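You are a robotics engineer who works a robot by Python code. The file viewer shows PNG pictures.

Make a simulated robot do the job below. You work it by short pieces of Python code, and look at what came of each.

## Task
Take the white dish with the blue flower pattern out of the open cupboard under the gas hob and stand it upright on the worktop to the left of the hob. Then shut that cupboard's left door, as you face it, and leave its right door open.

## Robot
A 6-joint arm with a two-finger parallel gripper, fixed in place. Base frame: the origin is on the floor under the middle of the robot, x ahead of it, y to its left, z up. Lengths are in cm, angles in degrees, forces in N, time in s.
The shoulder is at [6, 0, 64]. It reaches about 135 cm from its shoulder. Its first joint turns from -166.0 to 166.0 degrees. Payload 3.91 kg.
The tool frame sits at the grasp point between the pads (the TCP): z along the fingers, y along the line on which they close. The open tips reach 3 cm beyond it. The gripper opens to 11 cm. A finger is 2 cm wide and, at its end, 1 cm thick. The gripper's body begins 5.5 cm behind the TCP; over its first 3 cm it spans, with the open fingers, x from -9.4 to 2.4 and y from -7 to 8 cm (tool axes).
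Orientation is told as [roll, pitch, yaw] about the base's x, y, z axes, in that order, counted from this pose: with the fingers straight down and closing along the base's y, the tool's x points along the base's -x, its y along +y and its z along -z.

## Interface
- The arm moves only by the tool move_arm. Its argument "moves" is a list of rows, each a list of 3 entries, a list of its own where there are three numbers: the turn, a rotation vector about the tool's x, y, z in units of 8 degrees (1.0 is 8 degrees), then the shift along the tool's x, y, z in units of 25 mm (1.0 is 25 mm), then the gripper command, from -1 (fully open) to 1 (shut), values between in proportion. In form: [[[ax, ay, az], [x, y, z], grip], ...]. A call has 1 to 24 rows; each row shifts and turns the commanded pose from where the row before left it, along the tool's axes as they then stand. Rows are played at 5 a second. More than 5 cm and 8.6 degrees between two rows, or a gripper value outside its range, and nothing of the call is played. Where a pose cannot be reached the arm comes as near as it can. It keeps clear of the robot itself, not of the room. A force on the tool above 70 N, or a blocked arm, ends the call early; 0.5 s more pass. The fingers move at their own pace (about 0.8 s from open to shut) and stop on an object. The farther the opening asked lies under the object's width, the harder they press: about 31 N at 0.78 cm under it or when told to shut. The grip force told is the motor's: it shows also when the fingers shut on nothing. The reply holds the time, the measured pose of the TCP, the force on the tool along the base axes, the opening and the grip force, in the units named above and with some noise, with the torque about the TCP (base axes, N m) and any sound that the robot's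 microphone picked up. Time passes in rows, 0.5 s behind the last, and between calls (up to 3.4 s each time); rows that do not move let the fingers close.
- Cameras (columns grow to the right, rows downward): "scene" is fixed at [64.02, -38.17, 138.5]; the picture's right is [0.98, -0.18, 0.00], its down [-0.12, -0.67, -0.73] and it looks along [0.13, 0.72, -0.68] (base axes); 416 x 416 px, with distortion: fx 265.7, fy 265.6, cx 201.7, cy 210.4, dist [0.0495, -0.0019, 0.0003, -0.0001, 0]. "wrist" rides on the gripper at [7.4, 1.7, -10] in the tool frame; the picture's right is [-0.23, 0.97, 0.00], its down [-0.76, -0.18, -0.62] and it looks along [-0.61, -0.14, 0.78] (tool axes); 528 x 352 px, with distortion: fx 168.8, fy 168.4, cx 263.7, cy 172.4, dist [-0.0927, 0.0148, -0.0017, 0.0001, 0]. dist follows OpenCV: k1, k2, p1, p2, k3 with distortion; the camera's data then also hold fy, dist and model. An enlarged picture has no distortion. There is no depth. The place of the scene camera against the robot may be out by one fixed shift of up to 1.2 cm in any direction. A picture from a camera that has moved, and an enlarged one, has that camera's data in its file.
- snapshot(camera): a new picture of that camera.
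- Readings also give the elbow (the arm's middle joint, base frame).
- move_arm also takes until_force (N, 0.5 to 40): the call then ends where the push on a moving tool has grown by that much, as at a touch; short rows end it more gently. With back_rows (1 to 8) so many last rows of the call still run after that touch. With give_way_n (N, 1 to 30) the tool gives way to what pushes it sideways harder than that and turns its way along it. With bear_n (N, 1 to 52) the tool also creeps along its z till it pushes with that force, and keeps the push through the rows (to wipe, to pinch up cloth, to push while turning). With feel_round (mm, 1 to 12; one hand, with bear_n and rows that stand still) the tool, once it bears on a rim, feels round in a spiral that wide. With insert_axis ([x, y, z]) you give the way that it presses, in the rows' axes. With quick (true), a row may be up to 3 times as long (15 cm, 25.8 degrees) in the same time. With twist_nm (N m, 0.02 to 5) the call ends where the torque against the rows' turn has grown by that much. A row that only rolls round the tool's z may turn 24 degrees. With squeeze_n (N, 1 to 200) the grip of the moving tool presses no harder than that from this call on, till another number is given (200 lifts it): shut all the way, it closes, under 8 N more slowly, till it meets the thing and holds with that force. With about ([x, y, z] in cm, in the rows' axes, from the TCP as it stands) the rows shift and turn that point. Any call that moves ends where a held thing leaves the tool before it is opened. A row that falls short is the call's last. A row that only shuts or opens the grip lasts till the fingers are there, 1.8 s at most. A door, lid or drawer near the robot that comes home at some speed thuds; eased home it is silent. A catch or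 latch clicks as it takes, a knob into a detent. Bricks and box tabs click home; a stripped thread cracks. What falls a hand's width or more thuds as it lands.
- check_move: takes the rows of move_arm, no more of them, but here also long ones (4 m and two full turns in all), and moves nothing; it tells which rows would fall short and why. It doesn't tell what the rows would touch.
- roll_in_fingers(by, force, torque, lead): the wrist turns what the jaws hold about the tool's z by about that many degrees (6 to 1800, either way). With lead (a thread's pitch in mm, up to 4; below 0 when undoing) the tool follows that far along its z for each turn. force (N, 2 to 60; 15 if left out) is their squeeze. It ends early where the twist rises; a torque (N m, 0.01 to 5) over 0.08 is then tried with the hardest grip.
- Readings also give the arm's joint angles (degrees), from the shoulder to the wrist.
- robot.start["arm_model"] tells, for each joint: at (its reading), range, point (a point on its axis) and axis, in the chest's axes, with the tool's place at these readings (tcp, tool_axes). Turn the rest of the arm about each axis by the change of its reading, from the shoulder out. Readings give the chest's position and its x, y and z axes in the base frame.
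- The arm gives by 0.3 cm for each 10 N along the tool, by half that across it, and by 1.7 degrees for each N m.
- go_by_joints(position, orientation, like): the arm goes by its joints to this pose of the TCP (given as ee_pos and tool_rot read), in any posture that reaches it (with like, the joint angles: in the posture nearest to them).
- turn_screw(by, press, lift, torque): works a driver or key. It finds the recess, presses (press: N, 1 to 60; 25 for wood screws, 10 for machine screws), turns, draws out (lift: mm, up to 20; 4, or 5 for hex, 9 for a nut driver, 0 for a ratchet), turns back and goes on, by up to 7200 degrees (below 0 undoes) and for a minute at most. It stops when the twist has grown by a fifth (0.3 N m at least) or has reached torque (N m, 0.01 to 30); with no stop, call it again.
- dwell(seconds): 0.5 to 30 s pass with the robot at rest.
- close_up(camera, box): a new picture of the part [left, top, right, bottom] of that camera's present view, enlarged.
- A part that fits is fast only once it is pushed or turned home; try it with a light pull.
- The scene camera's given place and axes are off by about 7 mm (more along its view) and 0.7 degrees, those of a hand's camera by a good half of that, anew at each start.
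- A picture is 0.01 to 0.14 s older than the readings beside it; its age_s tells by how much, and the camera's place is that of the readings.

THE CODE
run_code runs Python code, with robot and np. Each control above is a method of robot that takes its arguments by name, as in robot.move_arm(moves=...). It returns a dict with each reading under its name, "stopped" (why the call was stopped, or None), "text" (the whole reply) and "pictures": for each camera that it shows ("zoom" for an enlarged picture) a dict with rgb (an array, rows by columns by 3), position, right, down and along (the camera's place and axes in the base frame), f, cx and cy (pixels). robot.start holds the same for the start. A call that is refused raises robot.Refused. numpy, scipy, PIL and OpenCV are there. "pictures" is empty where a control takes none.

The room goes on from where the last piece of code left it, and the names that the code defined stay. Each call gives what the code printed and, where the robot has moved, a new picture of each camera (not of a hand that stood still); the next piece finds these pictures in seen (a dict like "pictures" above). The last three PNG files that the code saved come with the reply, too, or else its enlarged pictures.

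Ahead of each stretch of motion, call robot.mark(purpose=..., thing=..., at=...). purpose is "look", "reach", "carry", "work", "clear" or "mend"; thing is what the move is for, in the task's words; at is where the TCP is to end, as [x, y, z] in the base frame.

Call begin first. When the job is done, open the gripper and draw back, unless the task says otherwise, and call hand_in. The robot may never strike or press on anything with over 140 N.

Request:
begin()

```text
The code runs in /workdir/runs/start0.
time: 0.0
ee_pos: [57.88, 37.17, 105.81]
tool_rot: [0.0, -0.1, 0.0]
wrist_force: [-0.6, -0.3, -1.9]
wrist_torque: [0.03, -0.01, 0.0]
grip_width: 10.97
grip_force: 0.0
joint angles: [-35.7, 3.9, 0.0, 87.1, -0.1, 88.9, 35.7]
elbow: [13.16, 4.92, 122.89]
chest position: [6.14, 0.17, 63.89]
chest axes: [[1.0, -0.0002, -0.0029], [0.0002, 1.0, -0.0014], [0.0029, 0.0014, 1.0]]
at 0 s; pictures: scene, wrist
```

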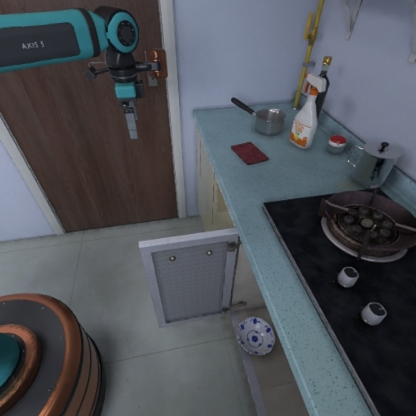

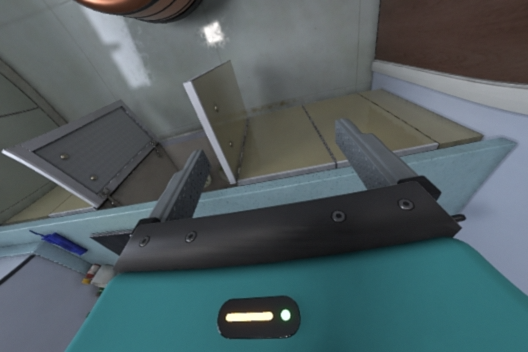

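```python
import numpy as np, cv2
from PIL import Image
s=robot.start
for k,v in s.items():
    if k!='pictures': print(k,v)
for c,p in s['pictures'].items():
    print(c,{k:v for k,v in p.items() if k!='rgb'})
    im=Image.fromarray(p['rgb']); im.resize((im.width*3,im.height*3),Image.LANCZOS).save(f'{c}0.png')
```

```text
stopped None
text time: 0.0
ee_pos: [57.88, 37.17, 105.81]
tool_rot: [0.0, -0.1, 0.0]
wrist_force: [-0.6, -0.3, -1.9]
wrist_torque: [0.03, -0.01, 0.0]
grip_width: 10.97
grip_force: 0.0
joint angles: [-35.7, 3.9, 0.0, 87.1, -0.1, 88.9, 35.7]
elbow: [13.16, 4.92, 122.89]
chest position: [6.14, 0.17, 63.89]
chest axes: [[1.0, -0.0002, -0.0029], [0.0002, 1.0, -0.0014], [0.0029, 0.0014, 1.0]]
time 0.0
ee_pos [57.88, 37.17, 105.81]
tool_rot [0.0, -0.1, 0.0]
wrist_force [-0.6, -0.3, -1.9]
wrist_torque [0.03, -0.01, 0.0]
grip_width 10.97
grip_force 0.0
joint angles [-35.7, 3.9, 0.0, 87.1, -0.1, 88.9, 35.7]
elbow [13.16, 4.92, 122.89]
chest position [6.14, 0.17, 63.89]
chest axes [[1.0, -0.0002, -0.0029], [0.0002, 1.0, -0.0014], [0.0029, 0.0014, 1.0]]
arm_model {'at': [-35.71, 3.87, 0.0, 87.06, -0.1, 88.86, 35.7], 'range': [[-164.0, 164.0], [-84.0, 118.0], [0.0, 0.0], [2.0, 147.0], [-164.0, 164.0], [-115.0, 115.0], [-172.0, 172.0]], 'point': [[-0.14, -0.07, -14.93], [-0.19, -0.09, 0.07], [0.74, 0.59, 17.82], [6.64, 4.86, 58.93], [20.9, 15.11, 63.32], [51.11, 36.83, 62.84], [51.16, 36.84, 55.84]], 'axis': [[0.0029, 0.0014, -1.0], [-0.5837, 0.812, -0.0005], [0.0, 0.0, 0.0], [-0.5837, 0.812, -0.0005], [0.8119, 0.5836, -0.0131], [-0.5837, 0.812, -0.0023], [0.007, 0.0021, -1.0]], 'slides': [False, False, False, False, False, False, False], 'tcp': [51.26, 36.87, 42.34], 'tool_axes': [[-1.0, -0.0001, -0.007], [-0.0001, 1.0, 0.0021], [0.007, 0.0021, -1.0]]}
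scene {'position': array([ 64.02, -38.17, 138.5 ]), 'right': array([ 0.9834, -0.1817,  0.    ]), 'down': array([-0.1235, -0.6683, -0.7335]), 'along': array([ 0.1333,  0.7213, -0.6796]), 'f': 265.7, 'cx': 201.7, 'cy': 210.4, 'fy': 265.6, 'dist': array([ 0.0495, -0.0019,  0.0003, -0.0001,  0.    ]), 'model': 'radial', 'age_s': 0.108}
wrist {'position': array([ 50.4 ,  38.95, 115.81]), 'right': array([2.296e-01, 9.733e-01, 2.000e-04]), 'down': array([ 0.7604, -0.1795,  0.6242]), 'along': array([ 0.6075, -0.1431, -0.7812]), 'f': 168.8, 'cx': 263.7, 'cy': 172.4, 'fy': 168.4, 'dist': array([-0.0927,  0.0148, -0.0017,  0.0001,  0.    ]), 'model': 'radial', 'age_s': 0.099}
at 0 s; pictures: scene0.png, wrist0.png
```

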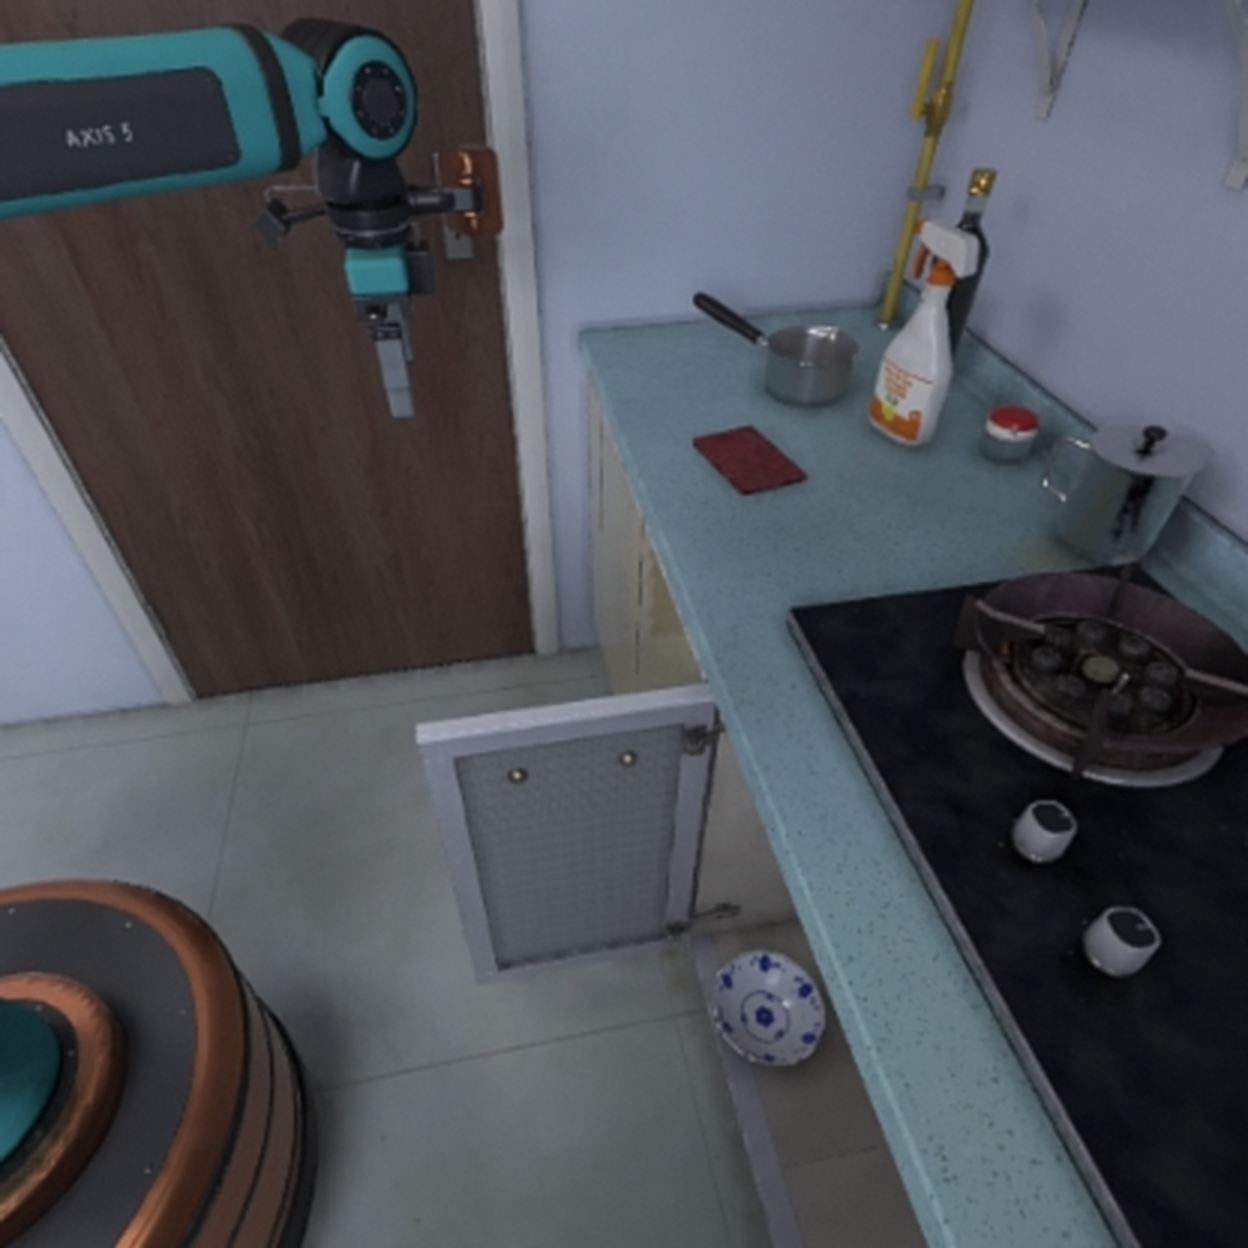

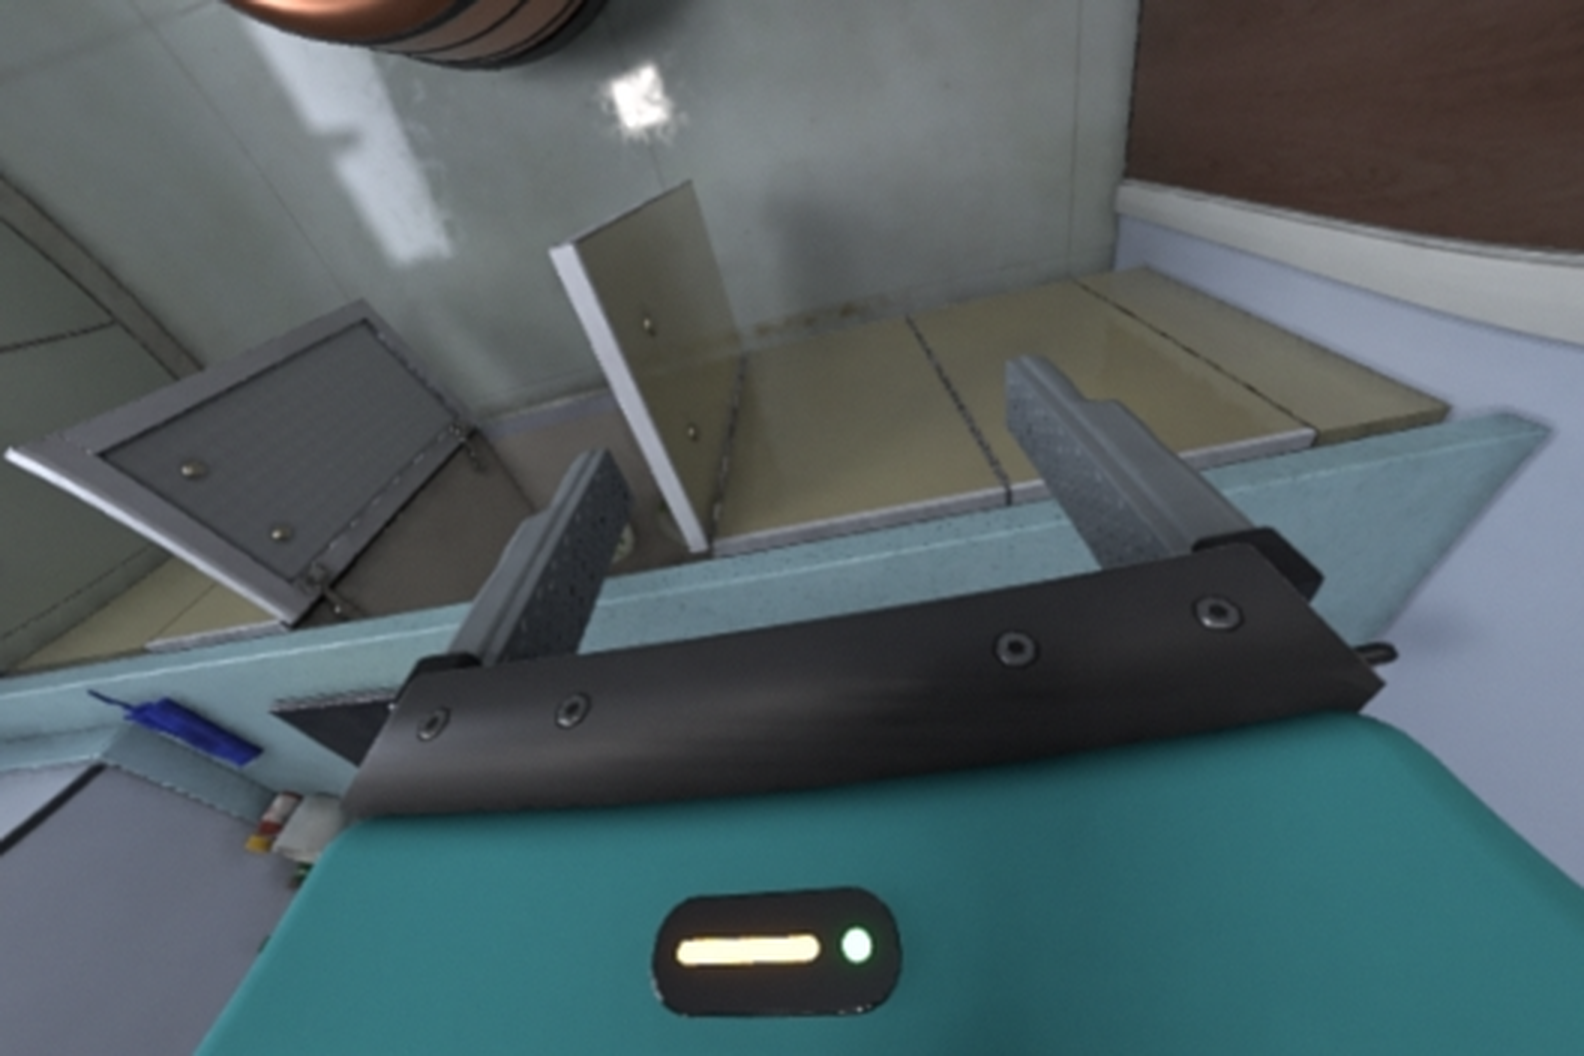

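```python
from scipy.spatial.transform import Rotation as Rot
S0=s['pictures']['scene']; W0=s['pictures']['wrist']
def ray(p,u,v):
    K=np.array([[p['f'],0,p['cx']],[0,p.get('fy',p['f']),p['cy']],[0,0,1.]])
    d=np.array(p.get('dist',np.zeros(5)),float) if p.get('dist') is not None else np.zeros(5)
    xy=cv2.undistortPointsIter(np.array([[[u,v]]],float),K,d,None,None,(3,100,1e-9))[0,0]
    r=np.array(p['right'])*xy[0]+np.array(p['down'])*xy[1]+np.array(p['along'])
    return np.array(p['position'],float), r/np.linalg.norm(r)
def proj(p,X):
    X=np.atleast_2d(np.array(X,float))-np.array(p['position'])
    c=np.stack([X@p['right'],X@p['down'],X@p['along']],1)
    K=np.array([[p['f'],0,p['cx']],[0,p.get('fy',p['f']),p['cy']],[0,0,1.]])
    d=np.array(p.get('dist',np.zeros(5)),float) if p.get('dist') is not None else np.zeros(5)
    return cv2.projectPoints(c,np.zeros(3),np.zeros(3),K,d)[0][:,0]
def onz(p,u,v,z):
    o,r=ray(p,u,v); return o+r*(z-o[2])/r[2]
def onx(p,u,v,x):
    o,r=ray(p,u,v); return o+r*(x-o[0])/r[0]
def tri(*obs):
    A=np.zeros((3,3));b=np.zeros(3);R=[]
    for p,u,v in obs:
        o,r=ray(p,u,v);M=np.eye(3)-np.outer(r,r);A+=M;b+=M@o;R.append((o,M))
    X=np.linalg.solve(A,b)
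    return X.round(2),[round(float(np.linalg.norm(M@(X-o))),2) for o,M in R]
def t3(a): return (a+0.5)/3-0.5
def T(sp,wp): return tri((S0,t3(sp[0]),t3(sp[1])),(W0,t3(wp[0]),t3(wp[1])))
print('door top outer free',T((418,727),(573,243)))
print('door top inner free',T((420,742),(552,249)))
print('door top outer hinge',T((709,685),(708,550)))
print('door bottom free',T((478,981),(691,181)))
print('worktop corner',T((581,335),(1550,431)))
print('screw',T((517,775),(649,324)),T((628,759),(692,431)))
z1=robot.close_up(camera='scene',box=[220,300,295,375])
z2=robot.close_up(camera='scene',box=[130,215,270,355])
z3=robot.close_up(camera='wrist',box=[140,90,260,210])
Z1=z1['pictures']['zoom'];Z2=z2['pictures']['zoom'];Z3=z3['pictures']['zoom']
for Z in (Z1,Z2,Z3): print({k:v for k,v in Z.items() if k!='rgb'},Z['rgb'].shape)
```

```text
door top outer free (array([53.73, 20.7 , 72.5 ]), [0.61, 0.61])
door top inner free (array([53.79, 18.76, 72.27]), [0.7, 0.7])
door top outer hinge (array([86.5 , 20.61, 72.8 ]), [0.25, 0.25])
door bottom free (array([53.65, 20.17, 12.01]), [0.67, 0.67])
worktop corner (array([ 85.69, 104.3 ,  78.84]), [0.05, 0.05])
screw (array([63.69, 20.45, 61.89]), [0.49, 0.49]) (array([77.1 , 20.43, 61.69]), [0.51, 0.51])
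{'position': array([ 64.02, -38.17, 138.5 ]), 'right': array([ 0.9834, -0.1817,  0.    ]), 'down': array([-0.1235, -0.6683, -0.7335]), 'along': array([ 0.1333,  0.7213, -0.6796]), 'f': 1487.9, 'cx': -100.7, 'cy': -492.7, 'age_s': 0.108} (416, 416, 3)
{'position': array([ 64.02, -38.17, 138.5 ]), 'right': array([ 0.9834, -0.1817,  0.    ]), 'down': array([-0.1235, -0.6683, -0.7335]), 'along': array([ 0.1333,  0.7213, -0.6796]), 'f': 792.3, 'cx': 212.9, 'cy': -11.5, 'age_s': 0.108} (416, 416, 3)
{'position': array([ 50.4 ,  38.95, 115.81]), 'right': array([2.296e-01, 9.733e-01, 2.000e-04]), 'down': array([ 0.7604, -0.1795,  0.6242]), 'along': array([ 0.6075, -0.1431, -0.7812]), 'f': 465.1, 'cx': 452.1, 'cy': 243.5, 'age_s': 0.099} (354, 528, 3)
at 0 s; pictures: 002_zoom.png, 003_zoom.png, 004_zoom.png
```

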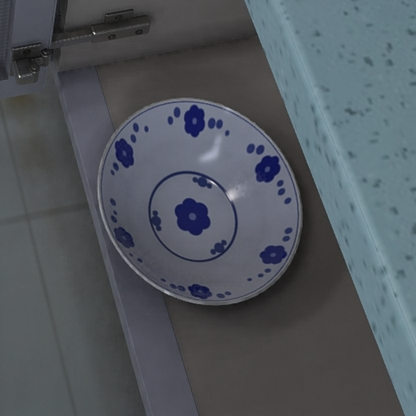

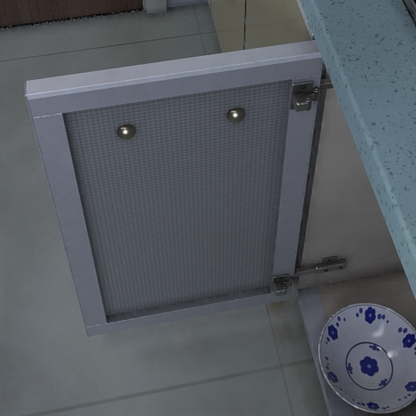

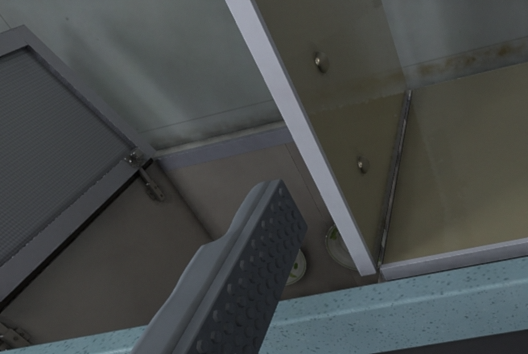

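```python
def up(Z,name,k=3):
    im=Image.fromarray(Z['rgb']); im.resize((im.width*k,im.height*k),Image.LANCZOS).save(name)
up(Z1,'z1.png'); 
z4=robot.close_up(camera='wrist',box=[0,80,200,220]); Z4=z4['pictures']['zoom']; up(Z4,'z4.png')
z5=robot.close_up(camera='wrist',box=[170,130,260,200]); Z5=z5['pictures']['zoom']; up(Z5,'z5.png',2)
for z in (10,12,14):
    print(z,'sill',[onz(Z1,*q,z).round(1) for q in [(58,73),(96,67),(147,415),(199,415),(255,40)]])
    print(' wrist',[onz(Z3,*q,z).round(1) for q in [(157,152),(163,168),(290,125),(293,142),(297,265),(340,250)]])
print('right door top',[onz(W0,t3(u),t3(v),72.5).round(1) for u,v in [(8,452),(12,462),(292,625),(300,612)]])
print('right door bottom',[onz(W0,t3(u),t3(v),12).round(1) for u,v in [(361,300),(475,420)]])
print('worktop edge',[onz(S0,t3(u),t3(v),78.8).round(1) for u,v in [(581,335),(720,700),(940,1240)]])
print('hob',[onz(S0,t3(u),t3(v),79.5).round(1) for u,v in [(792,610),(1130,570),(1135,1240)]])
print('cloth',[onz(S0,t3(u),t3(v),79).round(1) for u,v in [(694,440),(750,426),(805,478),(745,493)]])
print('others',[onz(S0,t3(u),t3(v),79).round(1) for u,v in [(808,400),(905,445),(1005,460),(1100,560)]])
```

```text
10 sill [array([89.7, 21.9, 10. ]), array([93.2, 21.8, 10. ]), array([89.3, -5.9, 10. ]), array([93.2, -6.6, 10. ]), array([108.2,  21.6,  10. ])]
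 wrist [array([ 86.9, -45.9,  10. ]), array([ 91.3, -47.2,  10. ]), array([ 88. , -10.2,  10. ]), array([ 92.3, -11.4,  10. ]), array([130., -28.,  10.]), array([127.5, -13.1,  10. ])]
12 sill [array([89.3, 20.9, 12. ]), array([92.7, 20.9, 12. ]), array([88.9, -6.4, 12. ]), array([92.8, -7.1, 12. ]), array([107.5,  20.7,  12. ])]
 wrist [array([ 86.2, -44.3,  12. ]), array([ 90.5, -45.6,  12. ]), array([87.2, -9.2, 12. ]), array([ 91.5, -10.5,  12. ]), array([128.5, -26.7,  12. ]), array([126. , -12.1,  12. ])]
14 sill [array([88.9, 20. , 14. ]), array([92.3, 19.9, 14. ]), array([88.5, -6.9, 14. ]), array([92.3, -7.6, 14. ]), array([106.9,  19.8,  14. ])]
 wrist [array([ 85.6, -42.7,  14. ]), array([ 89.8, -44. ,  14. ]), array([86.5, -8.3, 14. ]), array([90.7, -9.5, 14. ]), array([127. , -25.5,  14. ]), array([124.6, -11.2,  14. ])]
right door top [array([ 54.4, -54.3,  72.5]), array([ 55.4, -55.6,  72.5]), array([ 87. , -46.1,  72.5]), array([ 84.8, -42. ,  72.5])]
right door bottom [array([ 54.1, -54. ,  12. ]), array([ 85.3, -45.9,  12. ])]
worktop edge [array([ 85.7, 104.5,  78.8]), array([85.2, 13.2, 78.8]), array([ 85.6, -30.6,  78.8])]
hob [array([96.7, 24.3, 79.5]), array([137.5,  23.9,  79.5]), array([ 96.4, -32.4,  79.5])]
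cloth [array([96.1, 63.8, 79. ]), array([105.5,  66.2,  79. ]), array([108.4,  50.8,  79. ]), array([99.1, 48.8, 79. ])]
others [array([117. ,  72.5,  79. ]), array([125.7,  56.5,  79. ]), array([137.4,  49.9,  79. ]), array([136. ,  26.8,  79. ])]
at 0 s; pictures: z1.png, z4.png, z5.png
```

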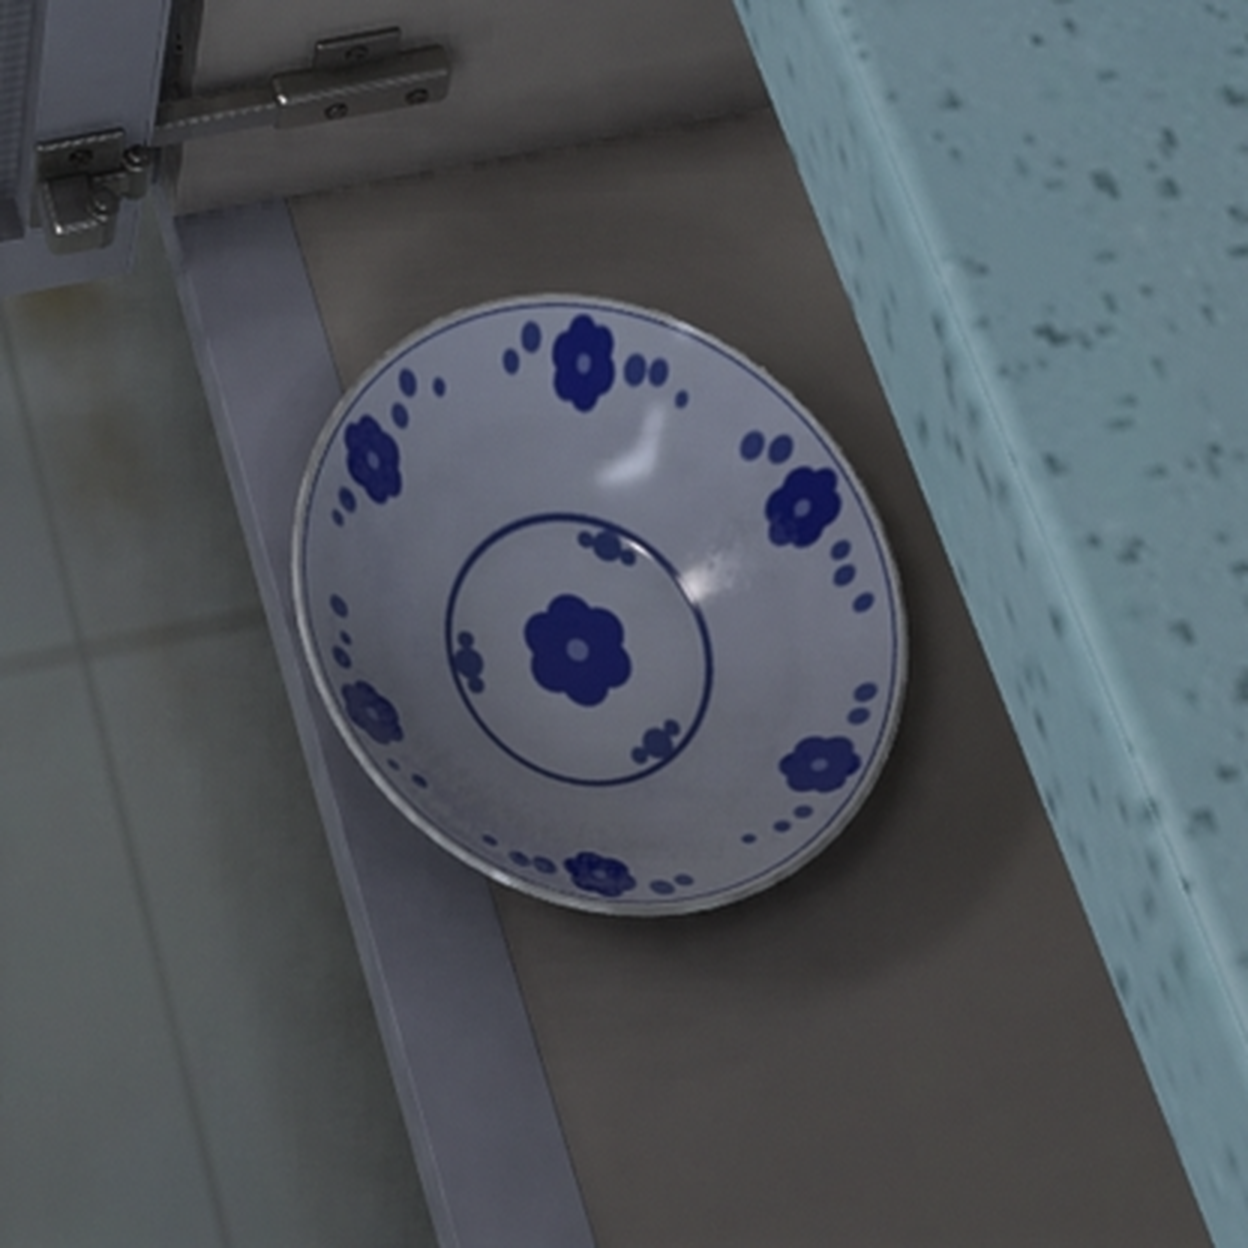

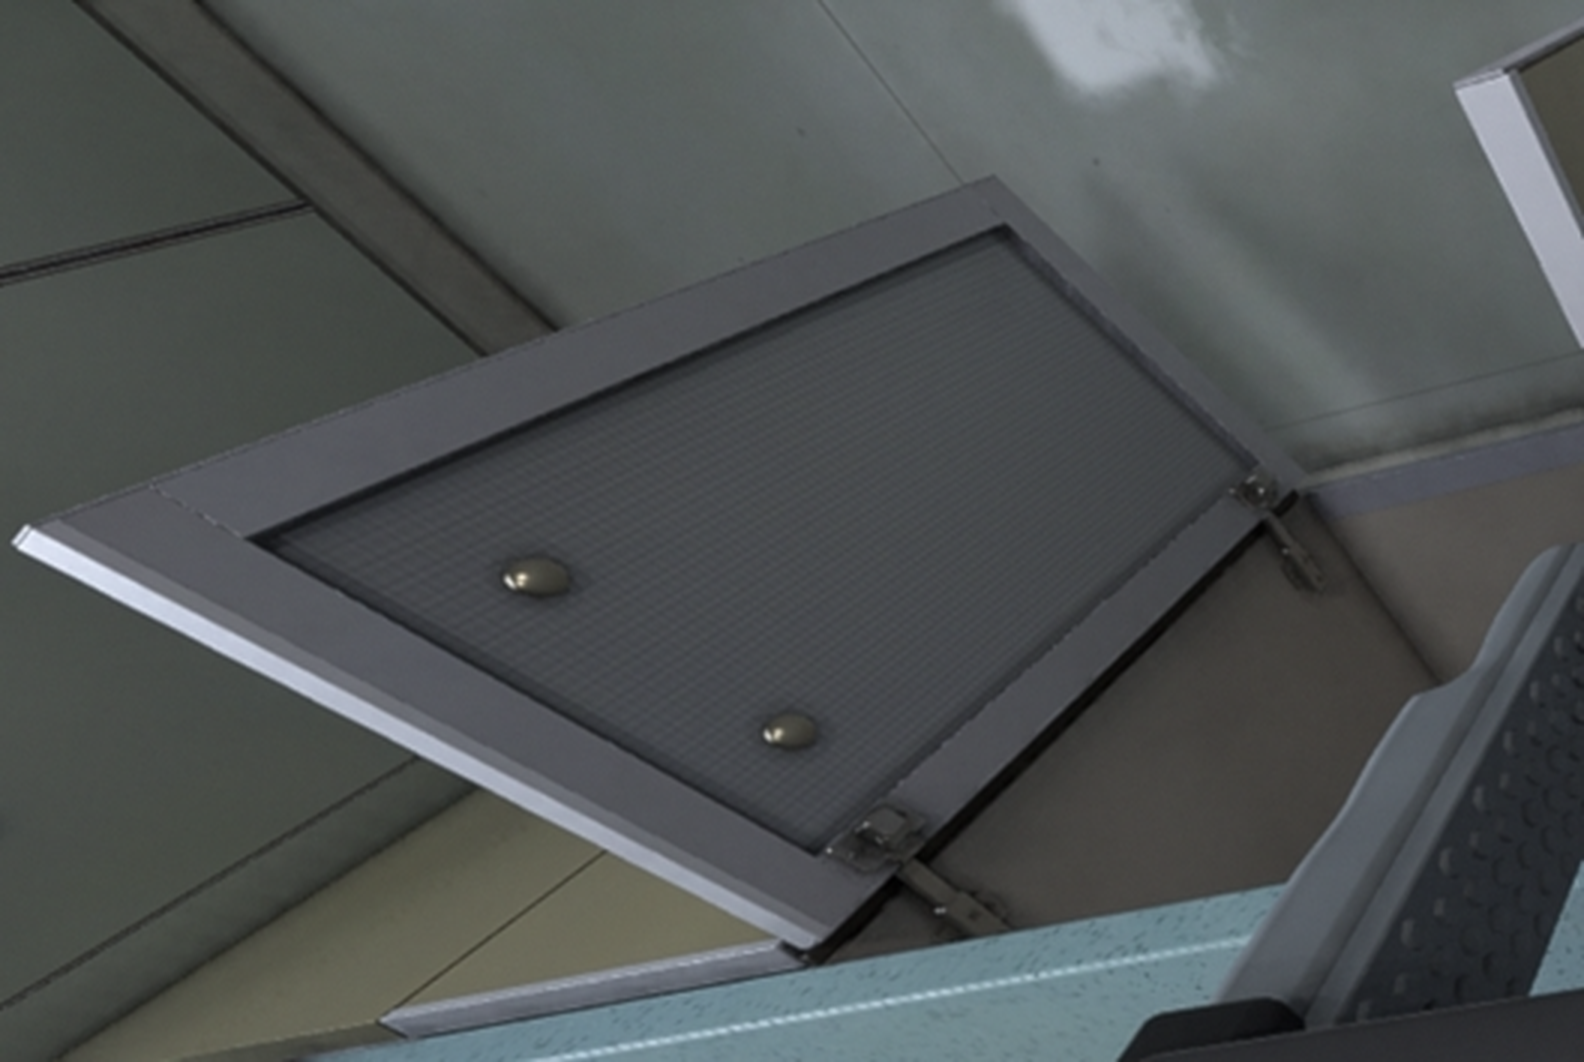

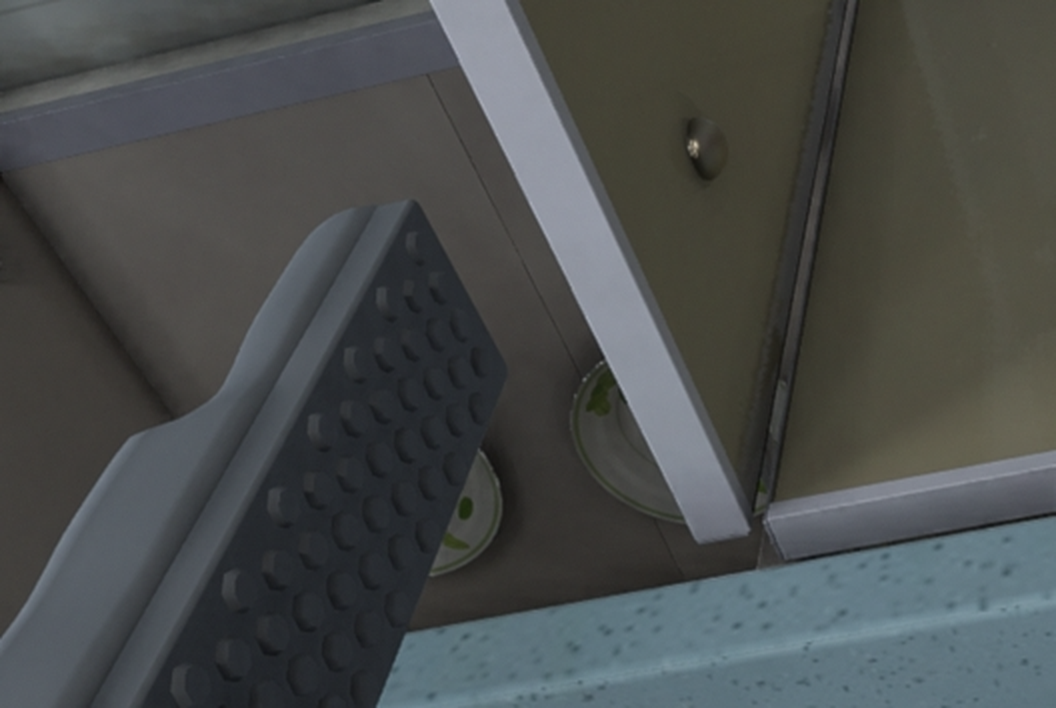

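```python
from scipy.optimize import least_squares
rim=[(560,294),(680,322),(780,388),(860,485),(900,570),(908,640),(890,750),(830,840),(740,900),(640,916),(540,898),(440,842),(360,755),(310,665),(292,575),(305,480),(350,390),(440,322)]
ring=[(560,515),(640,543),(695,605),(711,670),(690,740),(600,785),(520,762),(465,700),(447,630),(475,555)]
def fitc(P):
    P=np.array(P)[:,:2]
    f=least_squares(lambda c:np.linalg.norm(P-c[:2],axis=1)-c[2],[*P.mean(0),5]); return f.x.round(2),np.abs(f.fun).max().round(2)
for z in (12,13,14,15,16,17,18):
    print(z,'rim',fitc([onz(Z1,t3(u),t3(v),z) for u,v in rim]),'ring',fitc([onz(Z1,t3(u),t3(v),z) for u,v in ring]),'centre',onz(Z1,t3(577),t3(650),z).round(2))
```

```text
12 rim (array([98.05,  8.39,  8.43]), np.float64(0.1)) ring (array([97.01,  6.99,  3.6 ]), np.float64(0.04)) centre [96.95  6.95 12.  ]
13 rim (array([97.78,  8.02,  8.36]), np.float64(0.1)) ring (array([96.75,  6.64,  3.57]), np.float64(0.04)) centre [96.69  6.6  13.  ]
14 rim (array([97.51,  7.65,  8.29]), np.float64(0.1)) ring (array([96.49,  6.28,  3.54]), np.float64(0.04)) centre [96.43  6.24 14.  ]
15 rim (array([97.24,  7.29,  8.23]), np.float64(0.1)) ring (array([96.23,  5.92,  3.51]), np.float64(0.04)) centre [96.17  5.88 15.  ]
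16 rim (array([96.97,  6.92,  8.16]), np.float64(0.1)) ring (array([95.97,  5.57,  3.48]), np.float64(0.04)) centre [95.91  5.53 16.  ]
17 rim (array([96.7 ,  6.55,  8.09]), np.float64(0.09)) ring (array([95.71,  5.21,  3.45]), np.float64(0.04)) centre [95.65  5.17 17.  ]
18 rim (array([96.43,  6.18,  8.03]), np.float64(0.09)) ring (array([95.45,  4.85,  3.43]), np.float64(0.04)) centre [95.39  4.81 18.  ]
at 0 s; pictures: none, as the robot has not moved
```

```python
zr=16.7
c,_=fitc([onz(Z1,t3(u),t3(v),zr) for u,v in rim]); print(c)
def fit_rz(pts):
    def f(x): return [np.linalg.norm(onz(Z1,t3(u),t3(v),x[1])[:2]-c[:2])-x[0] for u,v in pts]
    r=least_squares(f,[6,15]); return r.x.round(2),np.abs(r.fun).max().round(2)
print('flower',fit_rz([(584,363),(802,508),(820,764),(601,873),(373,712),(373,460)]))
print('ring',fit_rz(ring))
print('line',fit_rz([(560,303),(680,331),(775,395),(850,485),(897,640),(880,750),(820,835),(640,903),(370,755),(304,575),(355,398)]))
print('small',fit_rz([(607,546),(657,744),(468,662)]))
z6=robot.close_up(camera='scene',box=[75,0,185,145]); Z6=z6['pictures']['zoom']; up(Z6,'z6.png')
z7=robot.close_up(camera='scene',box=[190,90,390,240]); Z7=z7['pictures']['zoom']; up(Z7,'z7.png')
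```

```text
[96.78  6.66  8.11]
flower (array([ 6.74, 15.55]), np.float64(0.04))
ring (array([ 3.57, 12.91]), np.float64(0.05))
line (array([ 7.84, 16.72]), np.float64(0.09))
small (array([ 3.05, 12.8 ]), np.float64(0.03))
at 0 s; pictures: z6.png, z7.png
```

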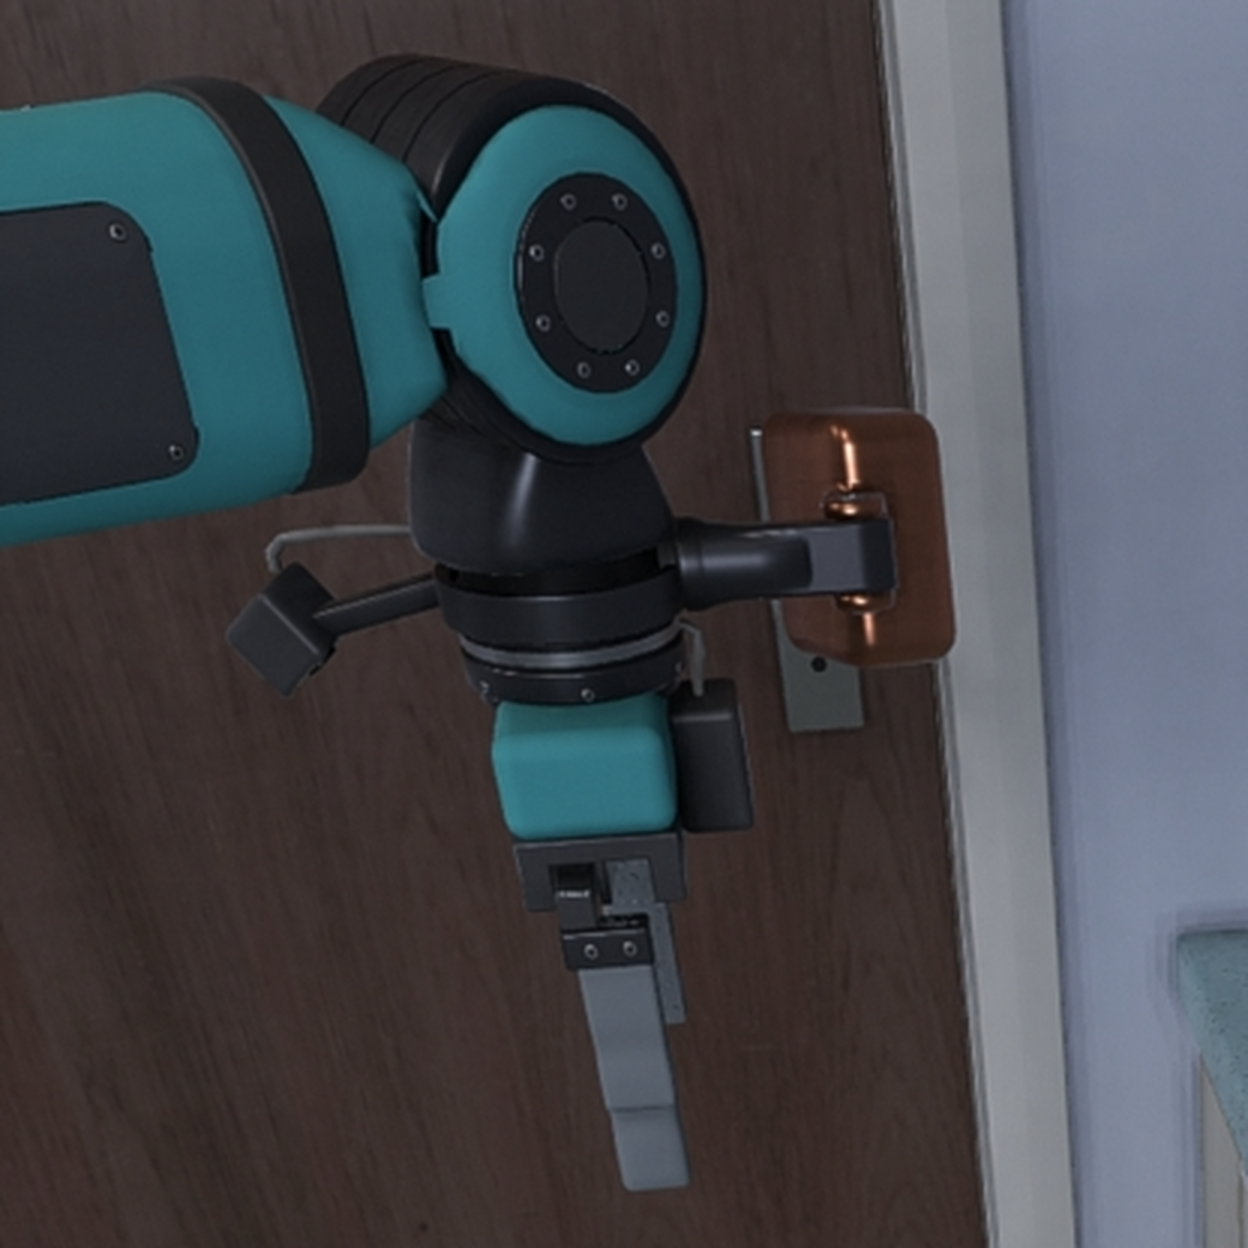

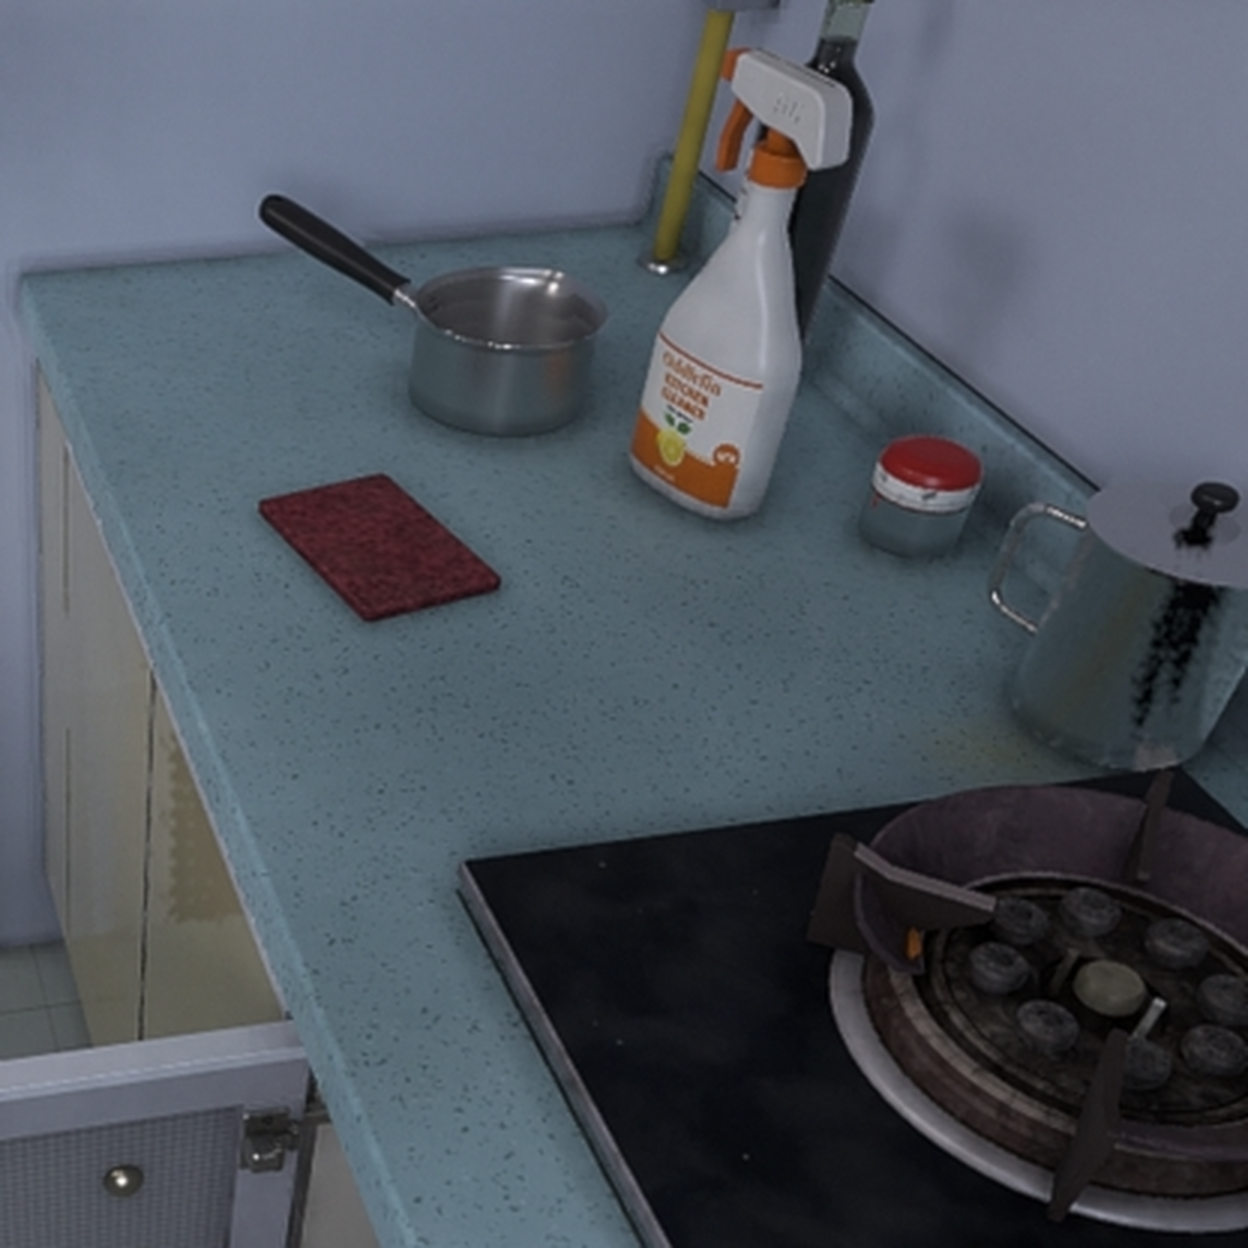

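```python
am=s['arm_model']; CP=np.array(s['chest position']); CA=np.array(s['chest axes']).T
JI=[0,1,3,4,5,6]
def fk(q,links=False):
    R=np.eye(3);t=np.zeros(3);pts=[]
    for k,i in enumerate(JI):
        p=np.array(am['point'][i]);a=np.array(am['axis'][i]);a=a/np.linalg.norm(a)
        pts.append(CP+CA@(R@p+t))
        Ri=Rot.from_rotvec(a*np.radians(q[k]-am['at'][i])).as_matrix()
        t=R@(p-Ri@p)+t;R=R@Ri
    P=CP+CA@(R@np.array(am['tcp'])+t); M=CA@R@np.array(am['tool_axes']).T
    M=Rot.from_matrix(M).as_matrix()
    return (P,M,pts) if links else (P,M)
R0=np.diag([-1.,1,-1])
def rpy2R(rpy): return Rot.from_euler('xyz',rpy,degrees=True).as_matrix()@R0
def R2rpy(R): return Rot.from_matrix(R@R0.T).as_euler('xyz',degrees=True)
def ik(P,M,q0):
    def f(q):
        p,m=fk(q); return np.r_[p-P,30*Rot.from_matrix(m@M.T).as_rotvec(),1e-3*(q-q0)]
    r=least_squares(f,np.array(q0,float)); return r.x,np.linalg.norm(r.fun[:6])
def Rg(psi,pitch,roll=0):
    a,b=np.radians([psi,pitch])
    z=np.array([np.cos(b)*np.cos(a),np.cos(b)*np.sin(a),-np.sin(b)]);x=np.array([-np.sin(a),np.cos(a),0])
    return np.stack([x,np.cross(z,x),z],1)@Rot.from_euler('z',roll,degrees=True).as_matrix()
q0=np.array([s['joint angles'][i] for i in JI]); print(fk(q0),rpy2R(s['tool_rot']))
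C=np.array([96.8,6.7])
for psi in (0,10,20,30,40):
    P=np.r_[C-8*np.array([np.cos(np.radians(psi)),np.sin(np.radians(psi))]),16.5]
    for g in ([0,70,80,0,-30,90],[0,70,80,130,30,-40],[0,70,80,-130,30,220]):
        q,e=ik(P,Rg(psi,45),np.array(g,float)); print(psi,q.round(0),round(e,3),fk(q,True)[2][2].round(0),fk(q,True)[2][4].round(0))
for psi in (10,20,30,40):
    P=np.r_[np.array([102,36.5])-8*np.array([np.cos(np.radians(psi)),np.sin(np.radians(psi))]),83.5]
    q,e=ik(P,Rg(psi,45),np.array([-20,30,70,0,30,90.])); print('place',psi,q.round(0),round(e,3))
def ony(p,u,v,y):
    o,r=ray(p,u,v); return o+r*(y-o[1])/r[1]
for nm,uv in dict(c1=(765,415),c2=(930,410),c3=(955,655),c4=(800,660),cam=(228,635),tipnear=(655,1188),wr=(600,280),fa1=(200,80),fa2=(200,510)).items():
    print(nm,[ (ony(Z6,t3(uv[0]),t3(uv[1]),y)-s['ee_pos']).round(1) for y in (31,37,43)])
```

```text
(array([ 57.53334279,  37.07767392, 105.95815846]), array([[-9.99996735e-01,  2.72611096e-04,  2.54087331e-03],
       [ 2.71540928e-04,  9.99999874e-01, -4.21516845e-04],
       [-2.54098791e-03, -4.20825518e-04, -9.99996683e-01]])) [[-0.99999848  0.          0.00174533]
 [ 0.          1.          0.        ]
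 [-0.00174533  0.         -0.99999848]]
0 [ -6.  65. 106.   7. -36.  89.] 0.0 [62.  5. 84.] [74.  7. 31.]
0 [ -6.  65. 106. 187.  36. -91.] 0.0 [62.  5. 84.] [74.  7. 31.]
0 [  -6.   65.  106. -173.   36.  269.] 0.0 [62.  5. 84.] [74.  7. 31.]
10 [ -2.  65. 106.  -9. -36.  92.] 0.0 [62.  2. 84.] [75.  3. 31.]
10 [ -2.  65. 106. 171.  36. -88.] 0.0 [62.  2. 84.] [75.  3. 31.]
10 [  -2.   65.  106. -189.   36.  272.] 0.0 [62.  2. 84.] [75.  3. 31.]
20 [  1.  66. 105. -25. -36.  96.] 0.0 [62. -1. 84.] [76. -1. 31.]
20 [  1.  66. 105. 155.  36. -84.] 0.0 [62. -1. 84.] [76. -1. 31.]
20 [   1.   66.  105. -205.   36.  276.] 0.0 [62. -1. 84.] [76. -1. 31.]
30 [  4.  66. 102. -42. -36. 101.] 0.0 [62. -4. 84.] [77. -5. 31.]
30 [  4.  66. 102. 138.  36. -79.] 0.0 [62. -4. 84.] [77. -5. 31.]
30 [   4.   66.  102. -222.   36.  281.] 0.001 [62. -4. 84.] [77. -5. 31.]
40 [  6.  67.  99. -59. -36. 107.] 0.0 [62. -6. 83.] [80. -8. 31.]
40 [  6.  67.  99. 121.  36. -73.] 0.0 [62. -6. 83.] [80. -8. 31.]
40 [   6.   67.   99. -239.   36.  287.] 0.001 [62. -6. 83.] [80. -8. 31.]
place 10 [-24.  25.  89. -25.  24. 122.] 0.0
place 20 [-21.  24.  90.  -2.  21.  93.] 0.0
place 30 [-18.  24.  90.  22.  23.  62.] 0.0
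place 40 [-16.  26.  88.  37.  29.  39.] 0.0
c1 [array([ 6.4, -6.2, 18.2]), array([ 6.4, -0.2, 16.9]), array([ 6.4,  5.8, 15.6])]
c2 [array([10.5, -6.2, 18.1]), array([10.9, -0.2, 16.8]), array([11.3,  5.8, 15.6])]
c3 [array([10.7, -6.2, 12.3]), array([11.1, -0.2, 10.5]), array([11.5,  5.8,  8.7])]
c4 [array([ 6.5, -6.2, 12.4]), array([ 6.5, -0.2, 10.6]), array([6.6, 5.8, 8.8])]
cam [array([-7.9, -6.2, 13.7]), array([-9.1, -0.2, 12.1]), array([-10.3,   5.8,  10.5])]
tipnear [array([ 0.1, -6.2, -2.6]), array([-0.4, -0.2, -5.6]), array([-0.9,  5.8, -8.7])]
wr [array([ 2.8, -6.2, 21.2]), array([ 2.6, -0.2, 20.2]), array([ 2.3,  5.8, 19.2])]
fa1 [array([-5.3, -6.2, 25.3]), array([-6.2, -0.2, 24.6]), array([-7.2,  5.8, 24. ])]
fa2 [array([-7.8, -6.2, 16.6]), array([-9. , -0.2, 15.2]), array([-10.2,   5.8,  13.8])]
at 0 s; pictures: none, as the robot has not moved
```

```python
from scipy.interpolate import CubicSpline
from scipy.spatial.transform import Slerp
last=s
def pose(r=None):
    r=r or last; return np.array(r['ee_pos'],float),rpy2R(r['tool_rot'])
def qnow(): return np.array([last['joint angles'][i] for i in JI],float)
def G(w): return float(np.clip(1-2*w/11,-1,1))
def rows_of(poses,grips,start=None):
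    P,R=start or pose(); rows=[]
    if np.isscalar(grips): grips=[grips]*len(poses)
    for (p,r),g in zip(poses,grips):
        rv=np.degrees(Rot.from_matrix(R.T@r).as_rotvec())/8; sh=R.T@(p-P)/2.5
        rows.append([[float(x) for x in rv],[float(x) for x in sh],float(g)]); P,R=p,r
    return rows
def ease(n,k=3):
    v=np.minimum(1,np.minimum(np.arange(1,n+1),np.arange(n,0,-1))/k); return np.cumsum(v)/v.sum()
def path(Ps,Rs,n,k=3):
    Ps=np.array(Ps,float); d=np.r_[0,np.cumsum(np.linalg.norm(np.diff(Ps,axis=0),axis=1)+1e-6)]
    cs=CubicSpline(d,Ps,bc_type='natural'); tt=np.linspace(0,d[-1],600)
    L=np.r_[0,np.cumsum(np.linalg.norm(np.diff(cs(tt),axis=0),axis=1))]
    t=np.clip(np.interp(ease(n,k)*L[-1],L,tt),0,d[-1]); sl=Slerp(d,Rot.from_matrix(Rs))
    return [(cs(x),sl(x).as_matrix()) for x in t]
BOX={'ldoor':((53.3,18.5,11),(87,21.3,73)),'top':((85,-150,73),(150,105,79.2)),'hob':((96,-50,79),(138,24.5,80.2)),
 'lcab':((86.5,19,0),(150,105,75)),'rcab':((86,-150,0),(150,-43,75)),'cfloor':((87.5,-50,0),(150,25,12)),'rdoor':((54,-56,11),(87,-44,73)),'rail':((87.5,-50,68),(92,25,75))}
def boxpts(lo,hi,n=3): return np.array(np.meshgrid(*[np.linspace(a,b,n) for a,b in zip(lo,hi)])).reshape(3,-1).T
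def handpts(w): return dict(fing=boxpts((-1,-w/2-1,-5.5),(1,w/2+1,3)),body=boxpts((-3,-7,-13),(2.4,8,-5.5)),gad=boxpts((-12,-6,-18),(-3,8,-7)),cam=boxpts((5,-1,-14),(10.5,4.5,-9)))
def dbox(X,b):
    lo,hi=map(np.array,b); return np.linalg.norm(np.maximum(0,np.maximum(lo-X,X-hi)),axis=1).min()
def audit(poses,w=3,q=None,boxes=None,extra=None):
    q=qnow() if q is None else q; boxes=boxes or BOX
    for i,(p,r) in enumerate(poses):
        q,e=ik(p,r,q); pts=fk(q,True)[2]; best=[]
        parts={k:(p+v@r.T,0) for k,v in handpts(w).items()}
        if extra is not None: parts['held']=(p+extra@r.T,0)
        parts['fore']=(np.linspace(pts[2],pts[4],15),7); parts['upper']=(np.linspace(pts[1],pts[2],15),9)
        for k,(X,rad) in parts.items():
            for b,bb in boxes.items(): best.append((round(dbox(X,bb)-rad,1),k,b))
        best.sort(); print(i,p.round(1),q.round(0),round(e,2),[(float(a),b,c) for a,b,c in best[:2]])
    return q
PSI=30; RG=Rg(PSI,45); u=np.array([np.cos(np.radians(PSI)),np.sin(np.radians(PSI))])
PG=np.r_[C-8*u,16.5]; print(PG)
P0,Rs0=pose()
pl=path([P0,(62,13,88),(68,-4,58),PG-22*RG[:,2]],[Rs0,Rg(66,76),Rg(40,56),RG],24,3)
rows=rows_of(pl,[G(11-7.5*min(1,(i+1)/16)) for i in range(24)])
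print(max(np.linalg.norm(r[1])*2.5 for r in rows),max(np.linalg.norm(r[0])*8 for r in rows))
audit(pl,11)
print(robot.check_move(moves=rows)['text'])
```

```text
[89.87179677  2.7        16.5       ]
4.236813360416408 3.9510176014799168
0 [ 58.1  36.  105.1] [-34.   4.  88.   0.  87.  36.] 0.0 [(30.1, 'fing', 'ldoor'), (34.5, 'fing', 'top')]
1 [ 58.5  33.6 103.6] [-32.   2.  92.   1.  85.  35.] 0.0 [(28.0, 'fing', 'ldoor'), (33.2, 'fing', 'top')]
2 [ 59.   30.1 101.3] [-29.   0.  96.   3.  81.  35.] 0.0 [(25.0, 'fing', 'ldoor'), (31.1, 'fing', 'top')]
3 [59.6 26.6 99. ] [-25.  -1. 100.   4.  77.  34.] 0.0 [(22.3, 'fing', 'ldoor'), (29.1, 'fing', 'top')]
4 [60.2 23.1 96.6] [-21.  -2. 104.   6.  73.  33.] 0.0 [(19.7, 'fing', 'ldoor'), (27.0, 'fing', 'top')]
5 [60.8 19.8 94. ] [-17.  -3. 107.   8.  70.  31.] 0.0 [(17.5, 'fing', 'ldoor'), (24.9, 'fing', 'top')]
6 [61.3 16.6 91.4] [-13.  -3. 110.  10.  66.  30.] 0.0 [(15.4, 'fing', 'ldoor'), (22.9, 'fing', 'top')]
7 [61.9 13.5 88.5] [ -9.  -3. 113.  13.  62.  28.] 0.0 [(13.2, 'fing', 'ldoor'), (20.4, 'gad', 'top')]
8 [62.5 10.6 85.5] [ -6.  -2. 116.  16.  58.  25.] 0.0 [(11.4, 'fing', 'ldoor'), (17.9, 'gad', 'top')]
9 [63.   7.9 82.2] [ -3.  -1. 119.  19.  53.  22.] 0.0 [(9.3, 'fing', 'ldoor'), (15.3, 'gad', 'top')]
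10 [63.6  5.4 78.9] [  1.   0. 122.  23.  48.  18.] 0.0 [(8.5, 'fing', 'ldoor'), (12.7, 'gad', 'top')]
11 [64.3  3.1 75.4] [  3.   2. 125.  28.  43.  13.] 0.0 [(9.2, 'fing', 'ldoor'), (10.4, 'gad', 'top')]
12 [64.9  1.1 71.7] [  6.   4. 127.  34.  39.   7.] 0.0 [(8.6, 'gad', 'top'), (11.2, 'fing', 'ldoor')]
13 [65.7 -0.7 68. ] [  8.   7. 128.  42.  34.   0.] 0.0 [(8.0, 'gad', 'top'), (10.9, 'gad', 'rail')]
14 [66.5 -2.2 64.1] [ 10.  11. 130.  52.  31.  -9.] 0.0 [(7.7, 'gad', 'top'), (10.2, 'gad', 'rail')]
15 [67.5 -3.5 60.1] [ 12.  15. 131.  65.  28. -20.] 0.0 [(7.8, 'gad', 'top'), (9.9, 'gad', 'rail')]
16 [68.5 -4.4 56.1] [ 12.  19. 131.  78.  27. -33.] 0.0 [(9.5, 'gad', 'rail'), (9.5, 'gad', 'top')]
17 [69.7 -5.  52.1] [ 13.  24. 131.  91.  27. -45.] 0.0 [(10.3, 'gad', 'rail'), (10.7, 'gad', 'top')]
18 [70.9 -5.3 48.1] [ 13.  29. 131. 102.  29. -56.] 0.0 [(11.9, 'gad', 'rail'), (12.4, 'gad', 'top')]
19 [72.2 -5.4 44.1] [ 13.  34. 130. 112.  31. -66.] 0.0 [(13.6, 'gad', 'rail'), (14.4, 'gad', 'top')]
20 [73.6 -5.4 40. ] [ 13.  38. 128. 120.  33. -73.] 0.0 [(15.4, 'gad', 'rail'), (16.5, 'cam', 'ldoor')]
21 [75.  -5.3 36. ] [ 13.  43. 126. 127.  36. -78.] 0.0 [(16.3, 'cam', 'ldoor'), (17.8, 'gad', 'rail')]
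22 [75.9 -5.1 33.4] [ 12.  46. 125. 130.  38. -81.] 0.0 [(16.2, 'cam', 'ldoor'), (19.4, 'fing', 'ldoor')]
23 [76.4 -5.1 32.1] [ 12.  48. 124. 132.  39. -82.] 0.0 [(16.1, 'cam', 'ldoor'), (18.4, 'fing', 'cfloor')]
every row is in reach
at 0 s; pictures: scene, wrist
```

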